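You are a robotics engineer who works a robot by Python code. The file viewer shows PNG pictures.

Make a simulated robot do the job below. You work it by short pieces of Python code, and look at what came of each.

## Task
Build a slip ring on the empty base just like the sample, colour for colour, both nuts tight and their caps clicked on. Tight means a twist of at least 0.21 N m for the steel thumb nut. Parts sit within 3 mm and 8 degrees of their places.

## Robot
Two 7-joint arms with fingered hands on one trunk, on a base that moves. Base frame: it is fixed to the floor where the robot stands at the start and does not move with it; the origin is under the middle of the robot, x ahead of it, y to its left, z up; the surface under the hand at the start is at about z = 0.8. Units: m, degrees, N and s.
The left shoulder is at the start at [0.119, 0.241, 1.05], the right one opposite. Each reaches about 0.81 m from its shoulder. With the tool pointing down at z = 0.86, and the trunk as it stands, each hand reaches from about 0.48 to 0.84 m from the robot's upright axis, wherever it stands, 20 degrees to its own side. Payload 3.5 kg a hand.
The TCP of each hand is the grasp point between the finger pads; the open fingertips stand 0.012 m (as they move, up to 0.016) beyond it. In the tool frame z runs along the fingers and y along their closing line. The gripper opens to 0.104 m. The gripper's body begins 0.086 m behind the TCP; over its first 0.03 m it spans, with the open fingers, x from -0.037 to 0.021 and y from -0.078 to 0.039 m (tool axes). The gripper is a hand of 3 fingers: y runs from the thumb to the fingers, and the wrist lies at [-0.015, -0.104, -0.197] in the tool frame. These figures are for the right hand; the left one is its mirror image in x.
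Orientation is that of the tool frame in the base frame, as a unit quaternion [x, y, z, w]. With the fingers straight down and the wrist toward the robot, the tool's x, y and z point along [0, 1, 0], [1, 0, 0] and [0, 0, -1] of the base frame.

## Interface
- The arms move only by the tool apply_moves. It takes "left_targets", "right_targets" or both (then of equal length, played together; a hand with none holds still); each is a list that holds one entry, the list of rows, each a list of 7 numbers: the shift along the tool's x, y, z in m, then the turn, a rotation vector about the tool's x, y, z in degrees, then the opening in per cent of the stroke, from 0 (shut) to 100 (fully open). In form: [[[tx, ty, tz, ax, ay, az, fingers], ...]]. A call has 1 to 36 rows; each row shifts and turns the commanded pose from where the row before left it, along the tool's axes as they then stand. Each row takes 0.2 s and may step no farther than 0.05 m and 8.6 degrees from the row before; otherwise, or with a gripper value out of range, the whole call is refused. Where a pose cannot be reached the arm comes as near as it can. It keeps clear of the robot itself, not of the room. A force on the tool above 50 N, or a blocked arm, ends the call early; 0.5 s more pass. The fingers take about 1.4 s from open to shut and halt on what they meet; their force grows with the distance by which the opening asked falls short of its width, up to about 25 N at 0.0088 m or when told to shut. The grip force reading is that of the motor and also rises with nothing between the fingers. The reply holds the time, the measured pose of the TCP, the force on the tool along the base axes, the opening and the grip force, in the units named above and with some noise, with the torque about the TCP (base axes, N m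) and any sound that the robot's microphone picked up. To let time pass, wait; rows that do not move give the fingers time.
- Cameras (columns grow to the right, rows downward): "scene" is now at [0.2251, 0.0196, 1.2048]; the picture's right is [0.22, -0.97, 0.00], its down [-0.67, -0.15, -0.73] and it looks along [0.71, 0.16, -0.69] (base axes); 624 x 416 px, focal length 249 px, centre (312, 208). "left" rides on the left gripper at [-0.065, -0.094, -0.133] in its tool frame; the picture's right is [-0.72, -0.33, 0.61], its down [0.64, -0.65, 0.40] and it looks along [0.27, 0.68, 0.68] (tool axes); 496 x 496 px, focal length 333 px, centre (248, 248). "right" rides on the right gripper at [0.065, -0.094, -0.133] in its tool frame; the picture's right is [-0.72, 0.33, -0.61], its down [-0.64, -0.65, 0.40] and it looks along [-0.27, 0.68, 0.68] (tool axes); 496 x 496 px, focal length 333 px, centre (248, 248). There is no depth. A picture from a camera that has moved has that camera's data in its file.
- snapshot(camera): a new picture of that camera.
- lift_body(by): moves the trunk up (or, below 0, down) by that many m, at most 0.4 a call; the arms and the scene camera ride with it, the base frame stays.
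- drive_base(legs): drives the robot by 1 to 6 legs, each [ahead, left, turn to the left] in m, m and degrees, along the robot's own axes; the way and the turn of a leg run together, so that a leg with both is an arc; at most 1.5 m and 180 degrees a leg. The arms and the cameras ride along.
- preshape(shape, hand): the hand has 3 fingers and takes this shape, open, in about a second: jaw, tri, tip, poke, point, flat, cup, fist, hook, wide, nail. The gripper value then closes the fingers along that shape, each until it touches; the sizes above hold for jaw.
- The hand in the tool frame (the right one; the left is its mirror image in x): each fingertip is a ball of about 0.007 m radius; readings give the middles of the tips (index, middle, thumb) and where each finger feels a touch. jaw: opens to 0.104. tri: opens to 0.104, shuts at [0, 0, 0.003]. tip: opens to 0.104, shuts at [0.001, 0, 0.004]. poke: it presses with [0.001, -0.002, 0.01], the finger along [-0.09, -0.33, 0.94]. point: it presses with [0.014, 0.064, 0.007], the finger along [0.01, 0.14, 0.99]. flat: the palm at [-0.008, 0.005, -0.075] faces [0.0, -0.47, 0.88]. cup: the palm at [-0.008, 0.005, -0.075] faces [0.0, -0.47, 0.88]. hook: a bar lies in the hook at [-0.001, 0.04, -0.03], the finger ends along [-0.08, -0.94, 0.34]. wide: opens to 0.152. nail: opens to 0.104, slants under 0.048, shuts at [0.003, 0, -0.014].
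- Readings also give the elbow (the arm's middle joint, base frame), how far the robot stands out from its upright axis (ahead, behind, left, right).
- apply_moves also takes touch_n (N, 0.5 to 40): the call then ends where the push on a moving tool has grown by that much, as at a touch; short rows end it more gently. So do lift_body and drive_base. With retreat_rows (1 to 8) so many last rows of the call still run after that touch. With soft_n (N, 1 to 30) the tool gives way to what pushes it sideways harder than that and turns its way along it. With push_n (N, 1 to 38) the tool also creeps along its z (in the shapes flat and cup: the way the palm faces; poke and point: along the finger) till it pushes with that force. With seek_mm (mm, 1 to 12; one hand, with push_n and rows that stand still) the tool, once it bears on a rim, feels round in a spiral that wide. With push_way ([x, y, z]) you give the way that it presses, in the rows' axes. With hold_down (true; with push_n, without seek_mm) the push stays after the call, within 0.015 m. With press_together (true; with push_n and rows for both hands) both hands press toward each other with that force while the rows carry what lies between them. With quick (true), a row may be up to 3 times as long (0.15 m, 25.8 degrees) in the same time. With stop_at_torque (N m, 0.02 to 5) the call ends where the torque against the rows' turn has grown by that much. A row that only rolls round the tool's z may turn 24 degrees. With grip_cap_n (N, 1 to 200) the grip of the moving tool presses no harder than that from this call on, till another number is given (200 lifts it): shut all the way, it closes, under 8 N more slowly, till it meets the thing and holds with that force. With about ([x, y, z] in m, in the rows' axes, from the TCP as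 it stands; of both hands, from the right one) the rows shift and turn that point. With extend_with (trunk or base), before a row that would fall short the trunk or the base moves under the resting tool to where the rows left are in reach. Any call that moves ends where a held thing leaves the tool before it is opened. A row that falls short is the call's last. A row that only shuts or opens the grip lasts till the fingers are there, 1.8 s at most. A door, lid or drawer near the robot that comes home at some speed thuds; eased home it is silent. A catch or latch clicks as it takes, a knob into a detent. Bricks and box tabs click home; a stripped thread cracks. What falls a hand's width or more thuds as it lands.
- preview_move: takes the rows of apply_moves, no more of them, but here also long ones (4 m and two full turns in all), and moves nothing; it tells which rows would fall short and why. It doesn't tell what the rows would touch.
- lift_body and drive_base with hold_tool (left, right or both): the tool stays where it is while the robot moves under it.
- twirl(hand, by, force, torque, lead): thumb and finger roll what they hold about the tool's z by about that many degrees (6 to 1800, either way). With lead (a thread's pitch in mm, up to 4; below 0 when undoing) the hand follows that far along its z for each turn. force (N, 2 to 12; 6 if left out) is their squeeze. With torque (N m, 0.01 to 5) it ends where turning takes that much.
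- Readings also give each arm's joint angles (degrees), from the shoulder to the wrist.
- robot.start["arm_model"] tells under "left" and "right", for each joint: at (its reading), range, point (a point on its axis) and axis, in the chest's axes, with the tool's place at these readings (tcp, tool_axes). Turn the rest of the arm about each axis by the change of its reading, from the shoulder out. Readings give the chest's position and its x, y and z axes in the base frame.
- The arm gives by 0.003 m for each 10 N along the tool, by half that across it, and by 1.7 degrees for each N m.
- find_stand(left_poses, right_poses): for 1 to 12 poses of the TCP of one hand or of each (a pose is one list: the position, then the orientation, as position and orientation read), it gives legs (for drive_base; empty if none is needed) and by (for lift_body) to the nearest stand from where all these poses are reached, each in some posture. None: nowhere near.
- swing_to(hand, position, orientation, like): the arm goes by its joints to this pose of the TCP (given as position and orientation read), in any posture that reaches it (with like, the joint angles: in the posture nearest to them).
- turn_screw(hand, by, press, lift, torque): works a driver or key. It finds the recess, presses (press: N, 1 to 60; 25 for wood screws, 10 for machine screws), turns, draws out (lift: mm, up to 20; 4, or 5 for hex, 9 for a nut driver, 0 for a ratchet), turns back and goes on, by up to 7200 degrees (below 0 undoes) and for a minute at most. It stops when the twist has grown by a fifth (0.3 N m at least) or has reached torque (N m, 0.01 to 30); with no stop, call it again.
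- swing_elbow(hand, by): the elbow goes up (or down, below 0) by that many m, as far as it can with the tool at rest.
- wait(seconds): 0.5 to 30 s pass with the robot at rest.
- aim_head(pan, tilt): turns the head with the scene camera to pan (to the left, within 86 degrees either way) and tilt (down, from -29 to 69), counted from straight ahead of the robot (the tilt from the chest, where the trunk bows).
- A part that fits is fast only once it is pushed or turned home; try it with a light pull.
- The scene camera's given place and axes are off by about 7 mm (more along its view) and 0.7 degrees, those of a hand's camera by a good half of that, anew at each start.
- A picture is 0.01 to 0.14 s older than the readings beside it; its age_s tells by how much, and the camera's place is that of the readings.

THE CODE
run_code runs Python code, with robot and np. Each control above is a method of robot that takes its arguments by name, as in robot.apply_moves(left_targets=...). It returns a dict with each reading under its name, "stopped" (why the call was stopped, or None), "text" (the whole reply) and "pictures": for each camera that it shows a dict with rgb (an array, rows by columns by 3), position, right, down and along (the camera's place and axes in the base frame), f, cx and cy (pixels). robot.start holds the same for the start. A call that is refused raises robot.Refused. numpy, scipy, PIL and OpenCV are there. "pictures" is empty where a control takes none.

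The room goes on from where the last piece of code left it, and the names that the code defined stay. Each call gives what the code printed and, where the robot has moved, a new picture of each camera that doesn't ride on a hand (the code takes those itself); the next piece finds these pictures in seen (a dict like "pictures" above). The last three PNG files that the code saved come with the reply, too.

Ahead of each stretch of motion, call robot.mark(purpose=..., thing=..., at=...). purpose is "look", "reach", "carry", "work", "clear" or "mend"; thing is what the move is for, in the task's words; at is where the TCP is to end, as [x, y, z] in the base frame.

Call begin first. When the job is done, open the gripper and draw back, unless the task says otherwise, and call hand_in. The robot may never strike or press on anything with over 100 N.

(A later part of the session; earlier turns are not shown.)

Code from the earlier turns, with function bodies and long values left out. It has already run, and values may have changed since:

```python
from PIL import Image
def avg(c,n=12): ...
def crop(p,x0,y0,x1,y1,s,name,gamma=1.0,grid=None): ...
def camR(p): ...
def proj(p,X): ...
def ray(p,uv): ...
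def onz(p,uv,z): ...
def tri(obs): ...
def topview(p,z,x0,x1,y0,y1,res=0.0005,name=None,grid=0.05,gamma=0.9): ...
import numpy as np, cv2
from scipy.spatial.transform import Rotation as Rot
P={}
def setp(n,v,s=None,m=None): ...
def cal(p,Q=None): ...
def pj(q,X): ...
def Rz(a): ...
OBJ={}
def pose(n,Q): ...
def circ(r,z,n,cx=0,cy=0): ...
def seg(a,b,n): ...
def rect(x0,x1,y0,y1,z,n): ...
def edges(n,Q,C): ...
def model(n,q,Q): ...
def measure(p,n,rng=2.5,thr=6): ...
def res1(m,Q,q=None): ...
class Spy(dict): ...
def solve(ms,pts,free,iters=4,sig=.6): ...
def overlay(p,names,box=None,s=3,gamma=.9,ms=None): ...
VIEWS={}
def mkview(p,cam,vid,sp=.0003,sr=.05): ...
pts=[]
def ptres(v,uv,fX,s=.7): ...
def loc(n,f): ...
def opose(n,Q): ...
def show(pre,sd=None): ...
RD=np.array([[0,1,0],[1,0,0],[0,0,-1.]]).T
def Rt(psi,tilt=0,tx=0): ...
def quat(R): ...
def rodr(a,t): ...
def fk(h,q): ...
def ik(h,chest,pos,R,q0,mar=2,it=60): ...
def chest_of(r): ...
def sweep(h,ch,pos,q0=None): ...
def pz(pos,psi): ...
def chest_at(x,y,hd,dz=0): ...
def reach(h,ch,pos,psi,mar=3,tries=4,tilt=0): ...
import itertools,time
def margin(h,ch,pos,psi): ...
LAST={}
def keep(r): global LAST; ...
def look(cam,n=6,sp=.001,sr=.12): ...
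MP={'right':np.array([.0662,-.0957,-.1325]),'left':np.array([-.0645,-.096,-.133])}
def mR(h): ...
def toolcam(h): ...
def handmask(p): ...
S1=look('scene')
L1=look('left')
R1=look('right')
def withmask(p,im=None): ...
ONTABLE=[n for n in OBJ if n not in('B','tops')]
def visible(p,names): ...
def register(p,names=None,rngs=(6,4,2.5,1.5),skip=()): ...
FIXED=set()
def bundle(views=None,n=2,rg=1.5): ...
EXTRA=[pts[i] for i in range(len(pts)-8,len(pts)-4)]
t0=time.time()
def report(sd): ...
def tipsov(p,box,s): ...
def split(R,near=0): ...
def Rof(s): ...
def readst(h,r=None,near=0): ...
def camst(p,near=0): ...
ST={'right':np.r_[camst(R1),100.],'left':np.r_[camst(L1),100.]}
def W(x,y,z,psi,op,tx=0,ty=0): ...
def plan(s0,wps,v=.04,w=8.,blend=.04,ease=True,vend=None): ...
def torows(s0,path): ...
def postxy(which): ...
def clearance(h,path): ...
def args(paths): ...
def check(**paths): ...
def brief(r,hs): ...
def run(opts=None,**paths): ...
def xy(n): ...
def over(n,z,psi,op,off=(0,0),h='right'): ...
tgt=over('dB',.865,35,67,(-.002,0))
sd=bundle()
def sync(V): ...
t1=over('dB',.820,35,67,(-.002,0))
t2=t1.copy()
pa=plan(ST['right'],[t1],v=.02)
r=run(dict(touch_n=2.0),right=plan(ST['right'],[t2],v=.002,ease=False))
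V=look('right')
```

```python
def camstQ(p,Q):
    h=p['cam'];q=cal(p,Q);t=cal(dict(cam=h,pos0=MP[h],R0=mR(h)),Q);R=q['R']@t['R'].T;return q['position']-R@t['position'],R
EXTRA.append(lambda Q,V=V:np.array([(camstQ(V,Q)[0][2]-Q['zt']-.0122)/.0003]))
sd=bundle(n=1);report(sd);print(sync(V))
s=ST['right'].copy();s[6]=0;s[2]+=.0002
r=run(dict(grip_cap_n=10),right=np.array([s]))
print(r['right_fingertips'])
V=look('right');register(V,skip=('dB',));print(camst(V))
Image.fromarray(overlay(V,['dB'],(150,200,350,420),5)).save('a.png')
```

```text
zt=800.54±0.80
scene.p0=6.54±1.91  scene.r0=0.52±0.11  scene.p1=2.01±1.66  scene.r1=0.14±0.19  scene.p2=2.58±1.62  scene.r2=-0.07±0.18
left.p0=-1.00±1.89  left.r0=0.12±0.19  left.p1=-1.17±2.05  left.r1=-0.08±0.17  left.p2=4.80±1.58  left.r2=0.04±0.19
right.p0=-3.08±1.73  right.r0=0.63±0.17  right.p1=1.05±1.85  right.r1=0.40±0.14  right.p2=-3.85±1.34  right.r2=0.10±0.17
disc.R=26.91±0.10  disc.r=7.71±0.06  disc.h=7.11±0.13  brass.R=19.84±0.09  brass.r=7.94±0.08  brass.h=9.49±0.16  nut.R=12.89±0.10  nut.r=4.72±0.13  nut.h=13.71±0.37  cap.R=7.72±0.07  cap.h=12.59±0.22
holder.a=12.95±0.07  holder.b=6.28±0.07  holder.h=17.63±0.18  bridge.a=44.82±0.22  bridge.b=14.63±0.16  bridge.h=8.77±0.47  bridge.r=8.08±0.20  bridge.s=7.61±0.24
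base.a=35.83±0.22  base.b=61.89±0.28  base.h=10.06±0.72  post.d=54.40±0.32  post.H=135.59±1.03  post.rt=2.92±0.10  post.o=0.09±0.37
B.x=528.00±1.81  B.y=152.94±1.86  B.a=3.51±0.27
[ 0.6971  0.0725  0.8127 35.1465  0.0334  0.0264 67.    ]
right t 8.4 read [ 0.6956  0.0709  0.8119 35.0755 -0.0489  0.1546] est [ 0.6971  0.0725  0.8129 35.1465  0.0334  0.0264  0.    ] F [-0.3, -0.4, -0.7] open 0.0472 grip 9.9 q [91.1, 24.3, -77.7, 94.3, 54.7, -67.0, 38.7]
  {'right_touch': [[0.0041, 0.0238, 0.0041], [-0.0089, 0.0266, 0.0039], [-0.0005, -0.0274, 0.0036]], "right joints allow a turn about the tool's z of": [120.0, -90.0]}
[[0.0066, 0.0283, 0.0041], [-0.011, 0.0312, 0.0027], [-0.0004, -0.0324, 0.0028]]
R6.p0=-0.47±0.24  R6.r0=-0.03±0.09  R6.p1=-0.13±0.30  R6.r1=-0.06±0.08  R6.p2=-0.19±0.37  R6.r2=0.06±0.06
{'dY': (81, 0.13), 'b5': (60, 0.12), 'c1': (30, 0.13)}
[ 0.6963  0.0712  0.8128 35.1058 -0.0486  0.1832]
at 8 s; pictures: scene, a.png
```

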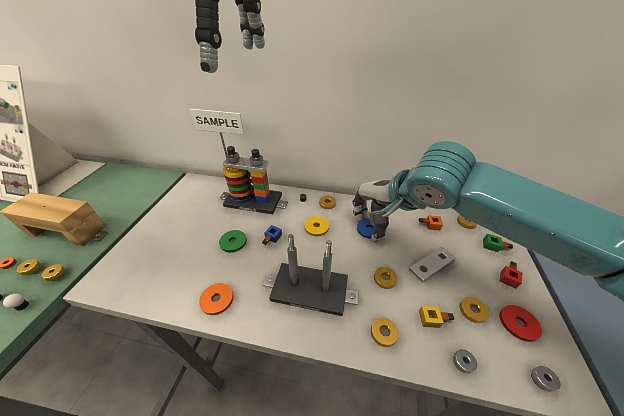

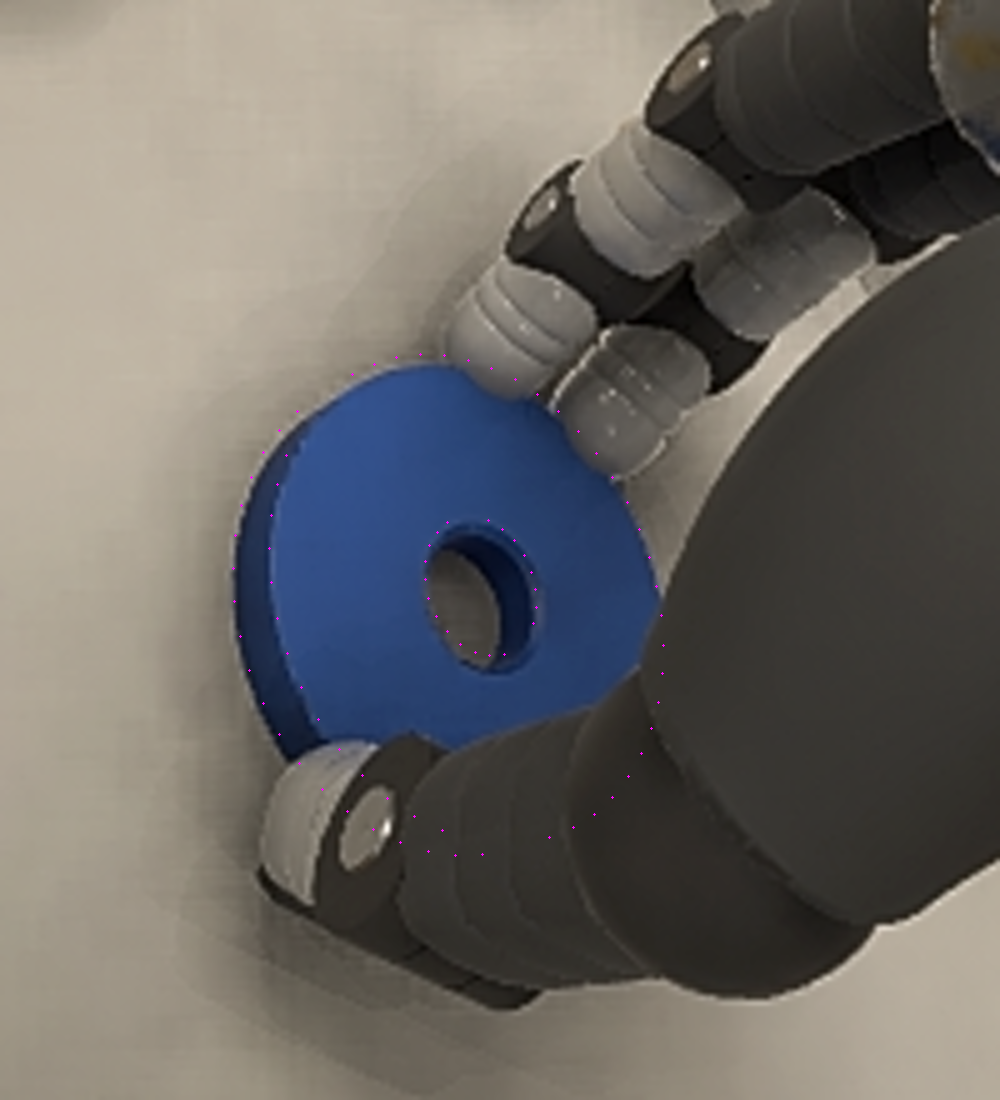

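```python
HELD={}
def fitheld(V,n,prior,sp=(.003,.003,.0007),st=3.,rngs=(7,4,2.5,1.5),sa=6.):
    """prior: (place of the part's underside middle in the tool frame, its rotation in the tool frame). Returns the same, measured."""
    k=OBJ[n];OBJ['H']=k
    pos,R=camstQ(V,P);t=pos+R@prior[0];M=R@prior[1];a,tx,ty=split(M@RD)
    for key,v,s in(('x',t[0],sp[0]),('y',t[1],sp[1]),('z',t[2],sp[2]),('a',np.radians(a),np.radians(sa)),('tx',np.radians(tx),np.radians(st)),('ty',np.radians(ty),np.radians(st))): setp('H.'+key,v,s)
    for rg in rngs:
        m=measure(V,'H',rg);sd=solve([m],[],lambda k:k.startswith('H.') and (k!='H.a' or OBJ['H'] in('holder','bridge')),3)
    show(['H'],sd);t,M=pose('H',P);out=(R.T@(t-pos),R.T@M)
    print('held in tool mm',np.round(out[0]*1000,1),'edges',len(m['i']),'res',np.round(np.median(np.abs(res1(m,P))),2))
    return out
def ontable(V,n):
    pos,R=camstQ(V,P);t,M=pose(n,P);return R.T@(t-pos),R.T@M
def leave(n):
    ONTABLE.remove(n)
sync(V)
HELD['right']=fitheld(V,'dB',ontable(V,'dB'),sp=(.003,.003,.0003),st=.5);leave('dB')
def place(h,which,zb,psi,op=0,level=False):
    """tool state that puts the held part's underside middle on the post's axis at height zb"""
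    c,M=HELD[h];s=W(0,0,0,psi,op)
    if level:
        a,tx,ty=split(Rof(s)@M@RD);s[4:6]=-tx,-ty
    s[:3]=np.r_[postxy(which),zb]-Rof(s)@c;return s
ZT=lambda:P['zt']+P['post.H']
tgt=place('right','rd',ZT()+.008,25)
s=ST['right']
pa=plan(s,[W(s[0],s[1],.86,35,0),W(.63,.125,.972,30,0),W(tgt[0]+.005,tgt[1],.972,25,0),tgt],v=.035,blend=.04)
print(np.round(pa,3))
if check(right=pa):
    robot.mark(purpose="carry",thing="blue disc onto the round post",at=[tgt[0],tgt[1],.876])
    r=run(right=pa)
    V=look('right');register(V);print(camst(V))
    HELD['right']=fitheld(V,'dB',HELD['right'])
    Image.fromarray(overlay(V,V['objs']+['H'],None,2.4)).save('a.png')
```

```text
H.x=698.66±0.27  H.y=68.05±0.14  H.z=800.51±0.29  H.a=0.00  H.tx=-0.01±0.48  H.ty=-0.06±0.44
held in tool mm [-4.   0.2 12.3] edges 40 res 0.13
[[ 0.696  0.071  0.829 35.069 -0.032  0.119  0.   ]
 [ 0.692  0.075  0.861 34.675 -0.006  0.024  0.   ]
 [ 0.679  0.085  0.89  33.679 -0.     0.     0.   ]
 [ 0.663  0.098  0.916 32.514  0.     0.     0.   ]
 [ 0.648  0.111  0.942 31.344  0.     0.     0.   ]
 [ 0.628  0.125  0.963 30.023  0.     0.     0.   ]
 [ 0.601  0.142  0.972 28.567  0.     0.     0.   ]
 [ 0.573  0.158  0.972 27.152  0.     0.     0.   ]
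 [ 0.544  0.175  0.971 25.752  0.     0.     0.   ]
 [ 0.527  0.184  0.964 25.     0.     0.     0.   ]
 [ 0.524  0.184  0.956 25.     0.     0.     0.   ]]
right 11 rows; near: {'rd': (np.float64(0.005), 'thumb')}
right t 9.5 read [ 0.6924  0.075   0.8599 34.2055  0.2501 -0.2621] est [ 0.6924  0.075   0.8599 34.2055  0.2501 -0.2621  0.    ] F [0.0, -0.2, -0.3] open 0.024 grip 0.0 q [94.7, 23.7, -74.0, 96.5, 57.1, -72.9, 40.0]
STOPPED stopped in row 4 (right hand): the held thing left the tool; the commanded pose is now the measured one {"right joints allow a turn about the tool's z of": [120.0, -100.0], 'stopped in row 4 (right hand)': 'the held thing left the tool; the commanded pose is now the measured one'}
R7.p0=0.69±0.31  R7.r0=0.02±0.09  R7.p1=0.22±0.37  R7.r1=-0.08±0.09  R7.p2=0.61±0.44  R7.r2=-0.05±0.06
{'dY': (80, 0.13), 'b5': (59, 0.12), 'c1': (29, 0.12)}
[ 0.6914  0.0757  0.8616 34.2808  0.2959 -0.5687]
H.x=696.53±1.62  H.y=72.65±3.00  H.z=849.36±0.69  H.a=-0.83  H.tx=0.28±3.00  H.ty=0.06±2.88
held in tool mm [-5.4  2.4 12.3] edges 1 res 1.2
at 10 s; pictures: scene, a.png
```

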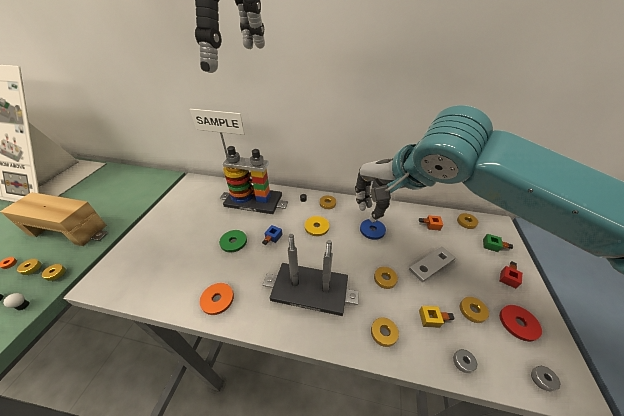

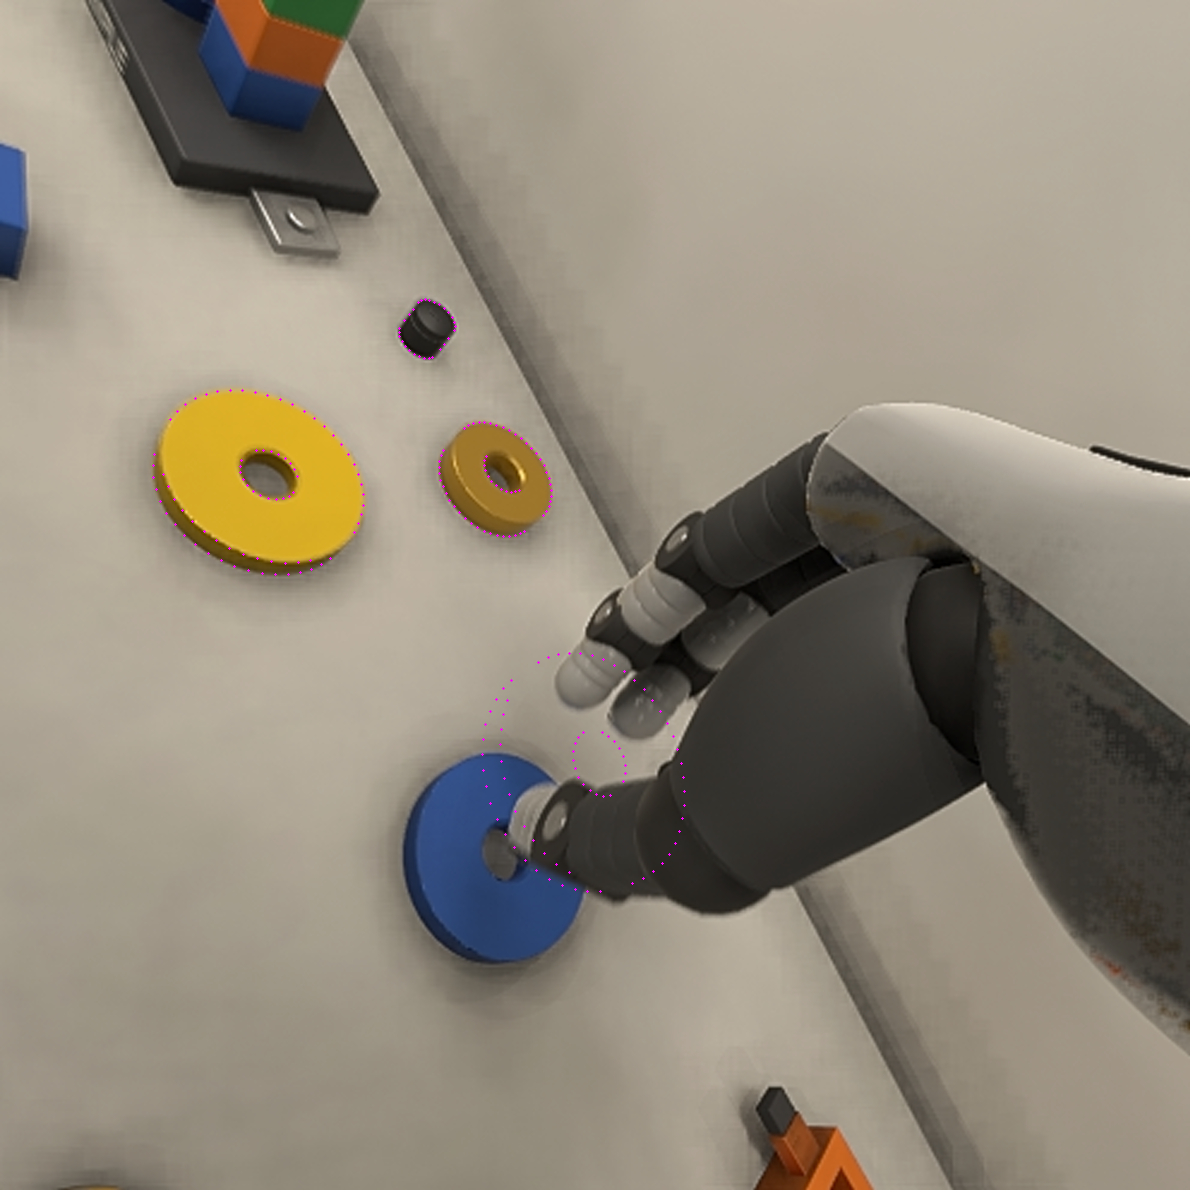

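```python
def reborn(n,new,V,uv=None):
    OBJ[new]=OBJ[n]
    for k in('x','y','a'):
        if n+'.'+k in P:setp(new+'.'+k,P[n+'.'+k])
    if uv is not None:
        X=onz(cal(V),uv,P['zt']+P[OBJ[n]+'.h']);setp(new+'.x',X[0]);setp(new+'.y',X[1])
    if n in ONTABLE:ONTABLE.remove(n)
    ONTABLE.append(new)
    for rg in(5,2.5,1.5): sd=solve([measure(V,new,rg)],[],lambda k:k.startswith(new+'.'),3)
    V['objs'].append(new);show([new],sd)
reborn('dB','dB2',V,(211,354));print(sync(V), Rt(35).T@np.r_[xy('dB2')-xy('dB'),0])
t1=over('dB2',P['zt']+.0135,35,61,(-.001,0));t0=t1.copy();t0[2]=.84
pa=plan(ST['right'],[t0,t1],v=.016,blend=.008);print(np.round(pa,3))
robot.mark(purpose="mend",thing="blue disc",at=list(t1[:3]))
r=run(right=pa)
r=run(dict(push_n=4),right=np.array([ST['right']]*4));print(r['right_fingertips'])
V=look('right');register(V,skip=('dB2',));print(camst(V),ontable(V,'dB2')[0])
Image.fromarray(overlay(V,['dB2'],(150,200,350,420),5)).save('a.png')
```

```text
dB2.x=697.99±0.09  dB2.y=61.26±0.08
[ 0.6914  0.0757  0.8616 34.2808  0.2959 -0.5687  0.    ] [-0.0059 -0.0057  0.    ]
[[ 0.692  0.074  0.859 34.354  0.266 -0.511  6.189]
 [ 0.693  0.072  0.855 34.5    0.206 -0.396 18.567]
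 [ 0.694  0.069  0.851 34.646  0.146 -0.28  30.946]
 [ 0.696  0.066  0.846 34.792  0.086 -0.165 43.324]
 [ 0.697  0.063  0.84  34.938  0.026 -0.049 55.702]
 [ 0.697  0.062  0.827 35.     0.     0.    61.   ]
 [ 0.697  0.062  0.818 35.     0.     0.    61.   ]
 [ 0.697  0.062  0.814 35.     0.     0.    61.   ]]
right t 11.8 read [ 0.6971  0.0631  0.813  35.2301  0.      0.    ] est [ 0.6974  0.0621  0.814  35.      0.      0.     61.    ] F [-0.1, -0.5, 0.1] open 0.063 grip 0.1 q [90.3, 25.7, -77.0, 94.9, 54.8, -66.7, 37.4]
  {"right joints allow a turn about the tool's z of": [130.0, -90.0]}
right t 13.1 read [ 0.6975  0.0624  0.8115 35.2301  0.2562 -0.0037] est [ 0.6975  0.0624  0.8115 35.2301  0.2562 -0.0037 61.    ] F [0.3, -0.2, 3.8] open 0.0635 grip 0.0 q [90.2, 25.8, -76.9, 94.9, 54.6, -66.5, 37.4]
  {'left_mean force': [0.17, -0.24, -0.09], 'right_mean force': [-0.35, -0.07, 3.0], 'right_touch': [None, [-0.0082, 0.0382, 0.0113], [0.003, -0.0446, 0.0128]], "right joints allow a turn about the tool's z of": [130.0, -90.0]}
[[0.0062, 0.0376, 0.0043], [-0.0113, 0.0377, 0.0041], [0.0004, -0.0395, 0.0038]]
R8.p0=-1.17±0.25  R8.r0=-0.02±0.09  R8.p1=-1.03±0.30  R8.r1=-0.10±0.07  R8.p2=0.82±0.38  R8.r2=0.00±0.06
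{'dY': (82, 0.13), 'b5': (59, 0.12), 'c1': (30, 0.13)}
[ 0.6982  0.0623  0.8125 35.3046  0.1738 -0.1778] [-0.0007 -0.0008  0.012 ]
at 13 s; pictures: scene, a.png
```

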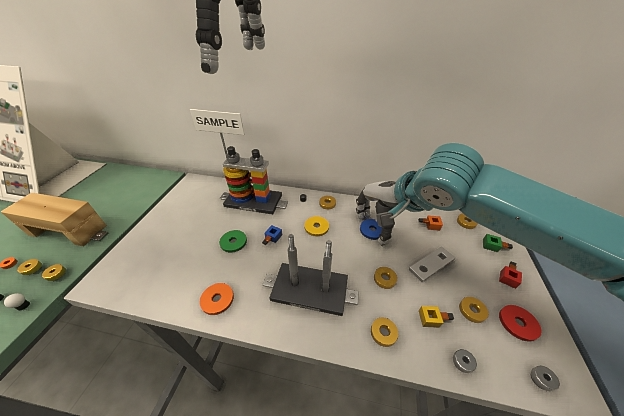

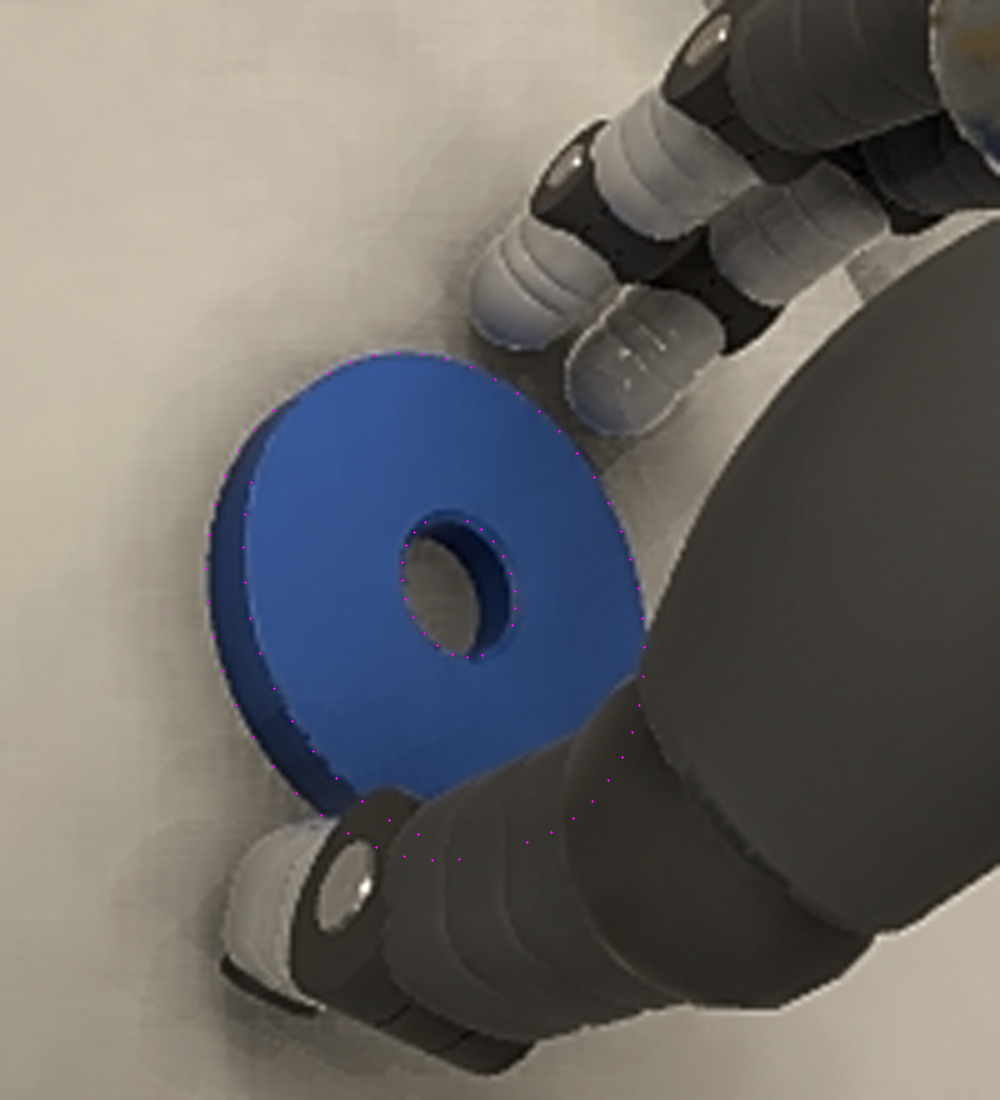

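```python
sync(V);s=ST['right'].copy();s[6]=0
r=run(dict(push_n=4,grip_cap_n=5),right=np.array([s]*2));print(r['right_fingertips'])
V=look('right');register(V,skip=('dB2',));print(sync(V))
HELD['right']=fitheld(V,'dB2',ontable(V,'dB2'),sp=(.003,.003,.0003),st=.5)
Image.fromarray(overlay(V,['H'],(150,200,350,420),5)).save('a.png')
```

```text
right t 14.1 read [ 0.6977  0.0625  0.8119 35.2301  0.2562 -0.0037] est [ 0.6977  0.0625  0.8119 35.2301  0.2562 -0.0037  0.    ] F [1.2, -0.3, 4.2] open 0.0493 grip 0.1 q [90.2, 25.8, -76.9, 94.9, 54.6, -66.5, 37.4]
  {'left_mean force': [-0.19, 0.31, 0.39], 'right_mean force': [0.66, 0.33, 4.05], 'right_touch': [[0.0086, 0.0281, 0.0096], [-0.0078, 0.0269, 0.0109], [0.0021, -0.0361, 0.0093]], "right joints allow a turn about the tool's z of": [130.0, -90.0]}
[[0.0056, 0.0283, 0.004], [-0.0113, 0.03, 0.0042], [0.0, -0.0361, 0.0035]]
R9.p0=-1.19±0.24  R9.r0=-0.02±0.09  R9.p1=-0.96±0.30  R9.r1=-0.09±0.07  R9.p2=0.76±0.38  R9.r2=-0.01±0.06
{'dY': (82, 0.13), 'b5': (59, 0.12), 'c1': (30, 0.13)}
[ 0.6984  0.0624  0.8128 35.2941  0.1974 -0.218   0.    ]
H.x=697.30±0.26  H.y=60.40±0.12  H.z=800.46±0.28  H.a=-0.00  H.tx=-0.04±0.45  H.ty=0.00±0.43
held in tool mm [-1.  -2.1 12.3] edges 48 res 0.23
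at 14 s; pictures: scene, a.png
```

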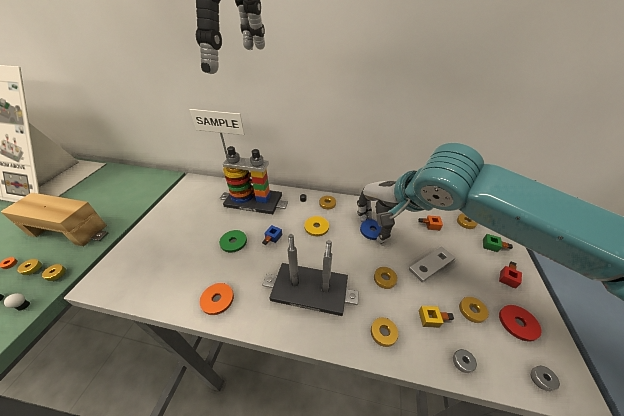

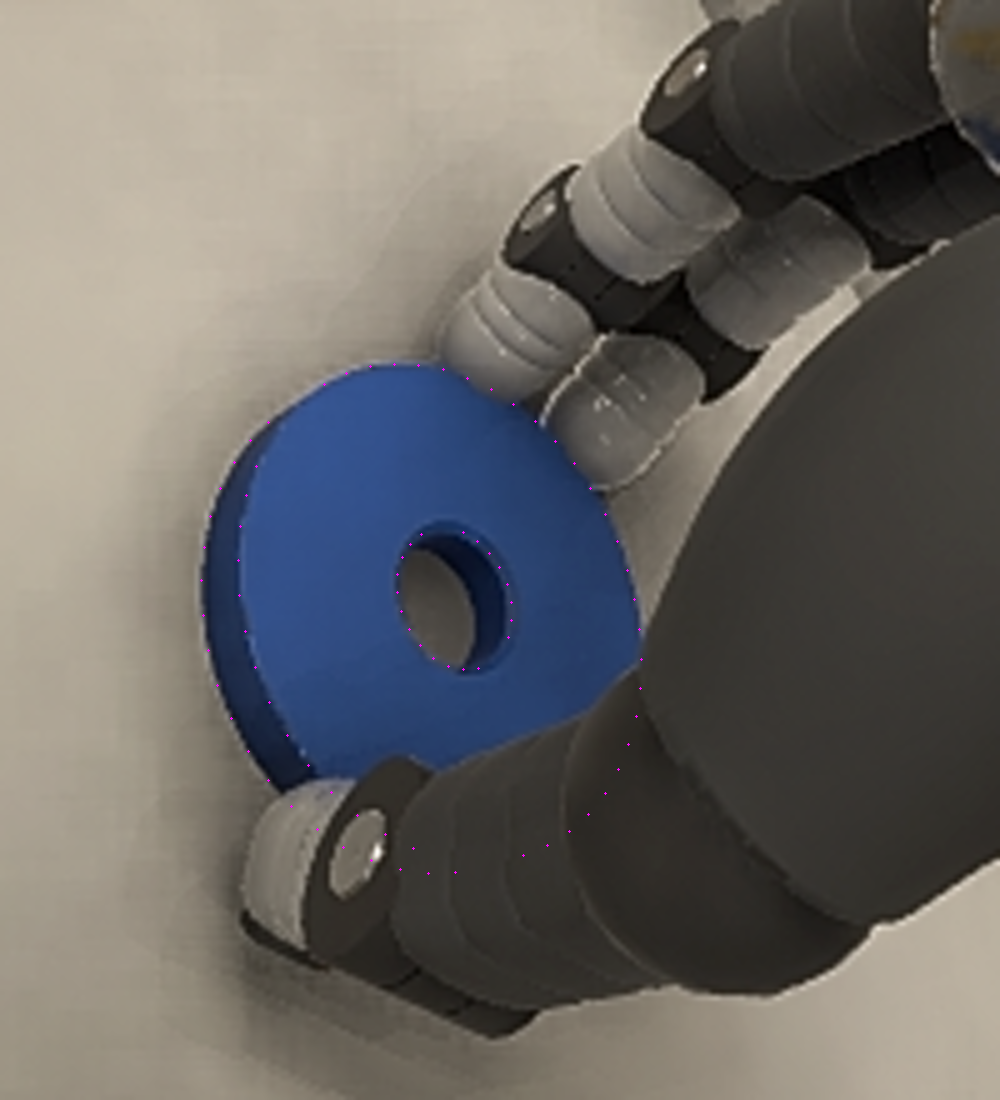

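```python
s=ST['right'].copy()
r=run(dict(push_n=4),right=np.array([s]*3));print(r['right_fingertips'])
V=look('right');register(V,skip=('dB2',));print(sync(V))
HELD['right']=fitheld(V,'dB2',ontable(V,'dB2'),sp=(.003,.003,.0003),st=.5)
Image.fromarray(overlay(V,['H'],(150,200,350,420),5)).save('a.png')
```

```text
right t 15.0 read [ 0.697   0.0628  0.8118 35.2301  0.2562 -0.0037] est [ 0.697   0.0628  0.8118 35.2301  0.2562 -0.0037  0.    ] F [-1.4, 0.6, 3.9] open 0.0454 grip 5.1 q [90.2, 25.8, -76.9, 95.0, 54.6, -66.5, 37.5]
  {'left_mean force': [0.18, 0.04, 0.06], 'right_mean force': [-0.2, -0.16, 4.38], 'right_touch': [[0.0064, 0.0251, 0.0067], [-0.0095, 0.0241, 0.008], [-0.0011, -0.0294, 0.0035]], "right joints allow a turn about the tool's z of": [130.0, -90.0]}
[[0.0056, 0.0272, 0.0037], [-0.0108, 0.0281, 0.0035], [0.0002, -0.0351, 0.0034]]
R10.p0=-1.21±0.25  R10.r0=-0.03±0.09  R10.p1=-0.97±0.31  R10.r1=-0.08±0.07  R10.p2=0.74±0.38  R10.r2=-0.02±0.06
{'dY': (82, 0.13), 'b5': (59, 0.12), 'c1': (30, 0.13)}
[ 0.6977  0.0626  0.8127 35.3146  0.2271 -0.1815  0.    ]
H.x=696.51±0.26  H.y=59.86±0.13  H.z=800.50±0.28  H.a=0.00  H.tx=-0.03±0.46  H.ty=-0.05±0.42
held in tool mm [-1.6 -2.6 12.2] edges 43 res 0.12
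at 15 s; pictures: scene, a.png
```

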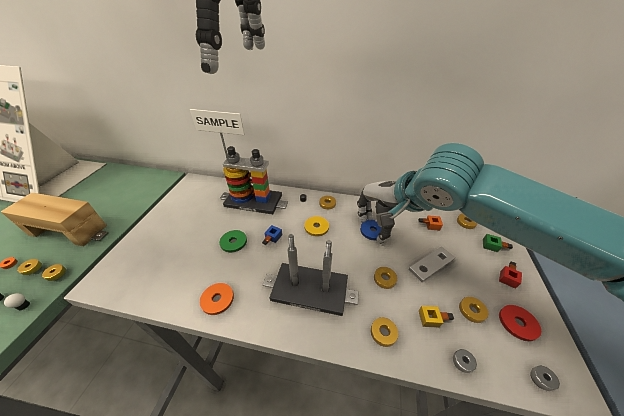

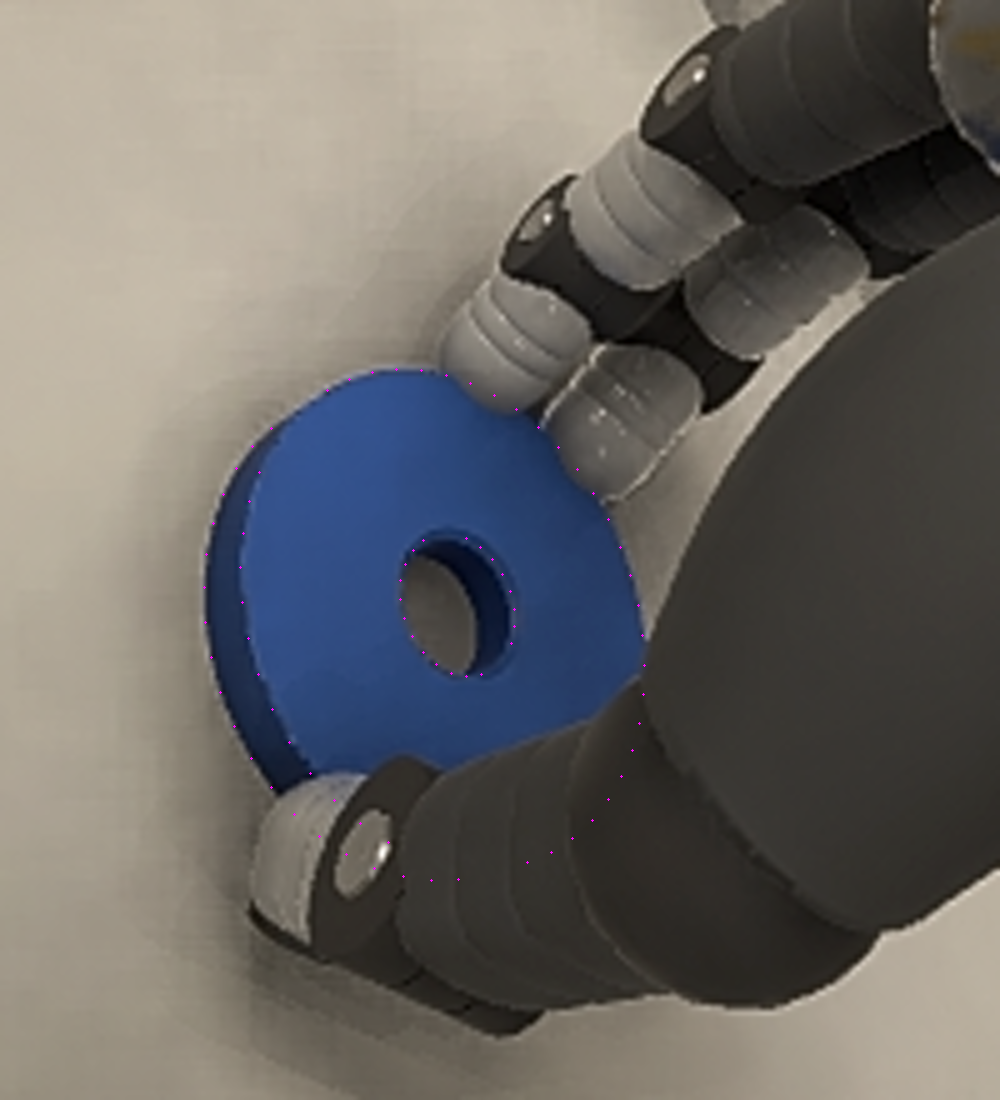

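```python
def up(h,dzs):
    out=[];s=ST[h].copy()
    for d in dzs: s=s.copy();s[2]+=d;out.append(s)
    return np.array(out)
robot.mark(purpose="carry",thing="blue disc onto the round post",at=[tgt[0],tgt[1],.876])
r=run(right=up('right',[.003,.006,.008,.008]));print(r['right_fingertips'])
V=look('right');register(V,skip=('dB2',));print(sync(V))
HELD['right']=fitheld(V,'dB2',HELD['right'],sp=(.003,.003,.001),st=5)
Image.fromarray(overlay(V,['H'],(150,200,350,420),5)).save('a.png')
```

```text
right t 16.2 read [ 0.6972  0.0611  0.8323 35.2301  0.      0.    ] est [ 0.6972  0.0611  0.8323 35.2301  0.      0.      0.    ] F [-0.7, -0.1, 0.2] open 0.0452 grip 4.7 q [92.2, 25.8, -75.4, 95.5, 56.9, -69.0, 36.9]
  {'right_touch': [[0.0037, 0.0229, 0.0053], [-0.0099, 0.0222, 0.0049], [-0.0004, -0.0289, 0.0041]], "right joints allow a turn about the tool's z of": [130.0, -90.0]}
[[0.0059, 0.0275, 0.0042], [-0.0108, 0.0281, 0.0035], [0.0002, -0.0351, 0.0034]]
R11.p0=-0.04±0.28  R11.r0=-0.00±0.09  R11.p1=-0.90±0.33  R11.r1=-0.07±0.08  R11.p2=0.76±0.41  R11.r2=0.02±0.06
{'dY': (82, 0.13), 'b5': (59, 0.12), 'c1': (30, 0.12)}
[ 0.6978  0.0613  0.8347 35.2734  0.0442 -0.0764  0.    ]
H.x=696.66±0.69  H.y=58.61±0.23  H.z=822.30±0.77  H.a=-0.04  H.tx=-0.40±1.29  H.ty=0.61±0.88
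held in tool mm [-1.6 -2.5 12.4] edges 43 res 0.14
at 16 s; pictures: scene, a.png
```

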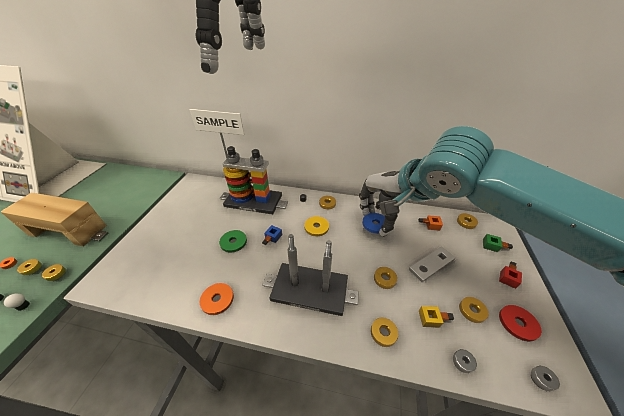

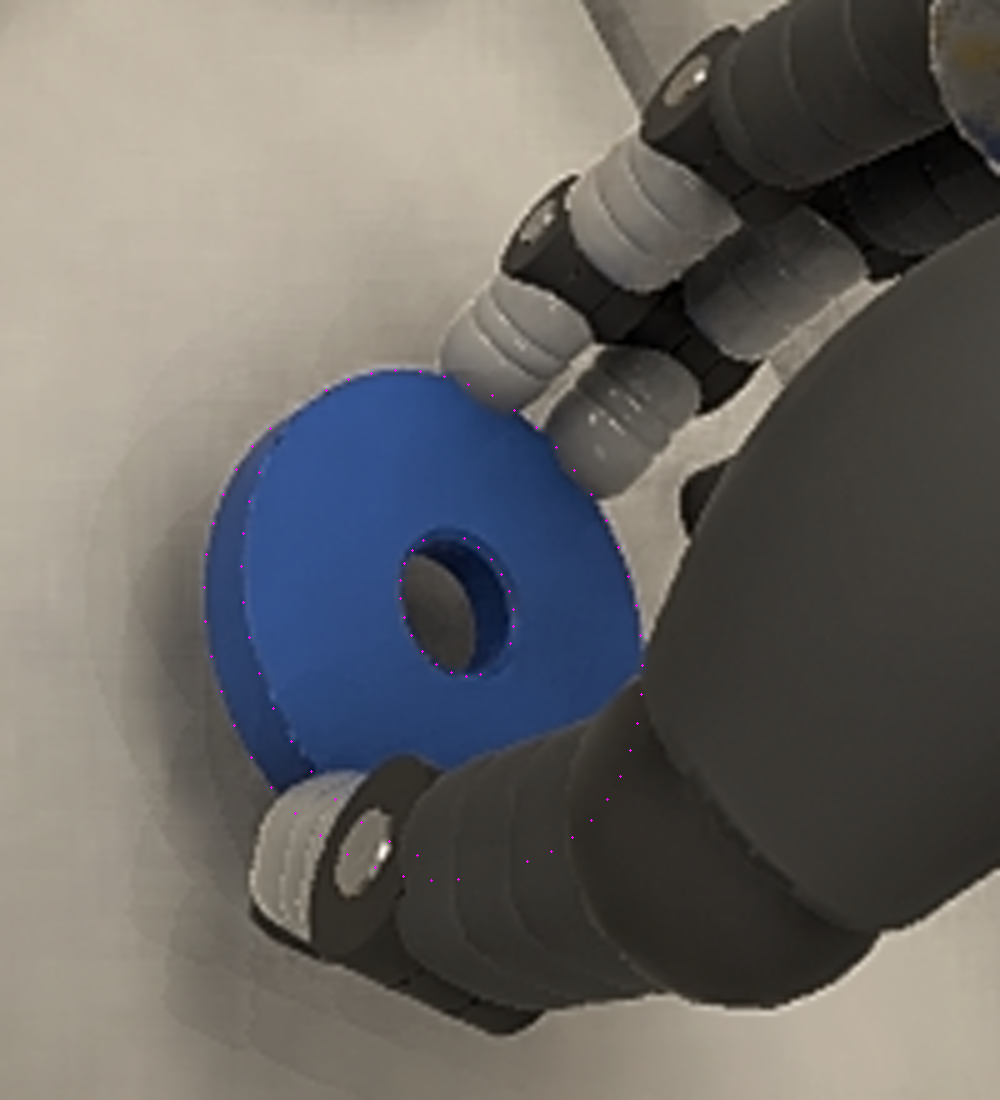

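```python
leave('dB2')
tgt=place('right','rd',ZT()+.008,25)
s=ST['right']
pa=plan(s,[W(.68,.08,.90,35,0),W(.62,.13,.970,30,0),W(tgt[0]+.005,tgt[1],.970,25,0),tgt],v=.028,blend=.04)
if check(right=pa):
    r=run(right=pa)
    V=look('right');register(V);print(camst(V))
    HELD['right']=fitheld(V,'dB',HELD['right'])
    Image.fromarray(overlay(V,V['objs']+['H'],None,2.4)).save('a.png')
```

```text
right 12 rows; near: {'rd': (np.float64(0.005), 'thumb')}
right t 19.1 read [ 0.5276  0.1835  0.9565 25.0664 -0.2284  0.2811] est [ 0.5279  0.1827  0.9565 25.      0.      0.      0.    ] F [0.9, -0.7, -0.5] open 0.0448 grip 5.0 q [114.7, 2.4, -77.7, 109.0, 65.9, -95.0, 81.6]
  {'right_touch': [[0.0043, 0.0226, 0.005], [-0.0097, 0.0219, 0.005], [-0.0007, -0.0293, 0.0044]], "right joints allow a turn about the tool's z of": [80.0, -160.0]}
R12.p0=-0.34±0.22  R12.r0=-0.06±0.03  R12.p1=-0.59±0.22  R12.r1=-0.01±0.04  R12.p2=0.51±0.21  R12.r2=-0.04±0.02
{'dY': (10, 0.3), 'dG': (81, 0.1), 'b2': (47, 0.13), 'b4': (60, 0.08), 'c1': (14, 0.1), 'hB': (41, 0.12), 'hO': (41, 0.12), 'B': (44, 0.14), 'tops': (9, 1.18)}
[ 0.5282  0.1844  0.9575 25.1186 -0.3438  0.2538]
H.x=526.74±0.55  H.y=181.83±0.16  H.z=944.99±0.60  H.a=-10.20  H.tx=-0.80±1.14  H.ty=0.84±0.85
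held in tool mm [-1.6 -2.3 12.6] edges 43 res 0.14
at 19 s; pictures: scene, a.png
```

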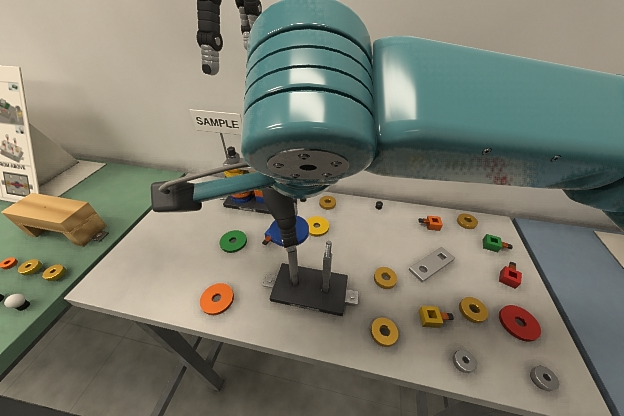

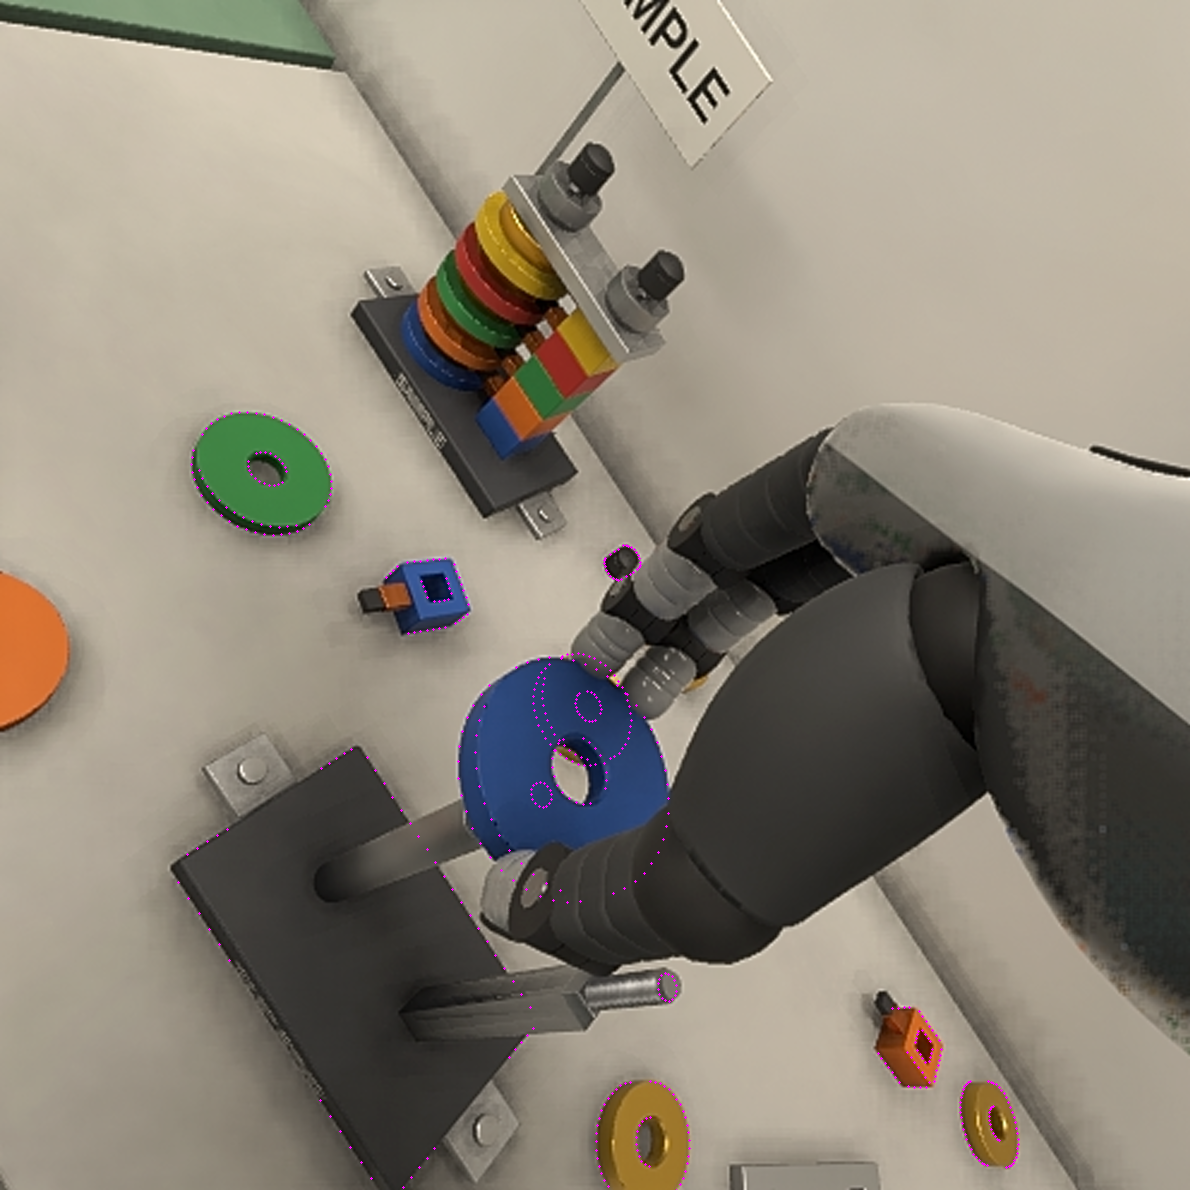

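```python
V12=V
V['rgb']=avg('right',16)['rgb'];V.pop('sm',None)
crop(V,140,50,290,230,6,'a.png',0.7,10)
crop(V,120,310,300,445,7,'b.png',0.6,10)
```

```text
at 19 s; pictures: a.png, b.png
```

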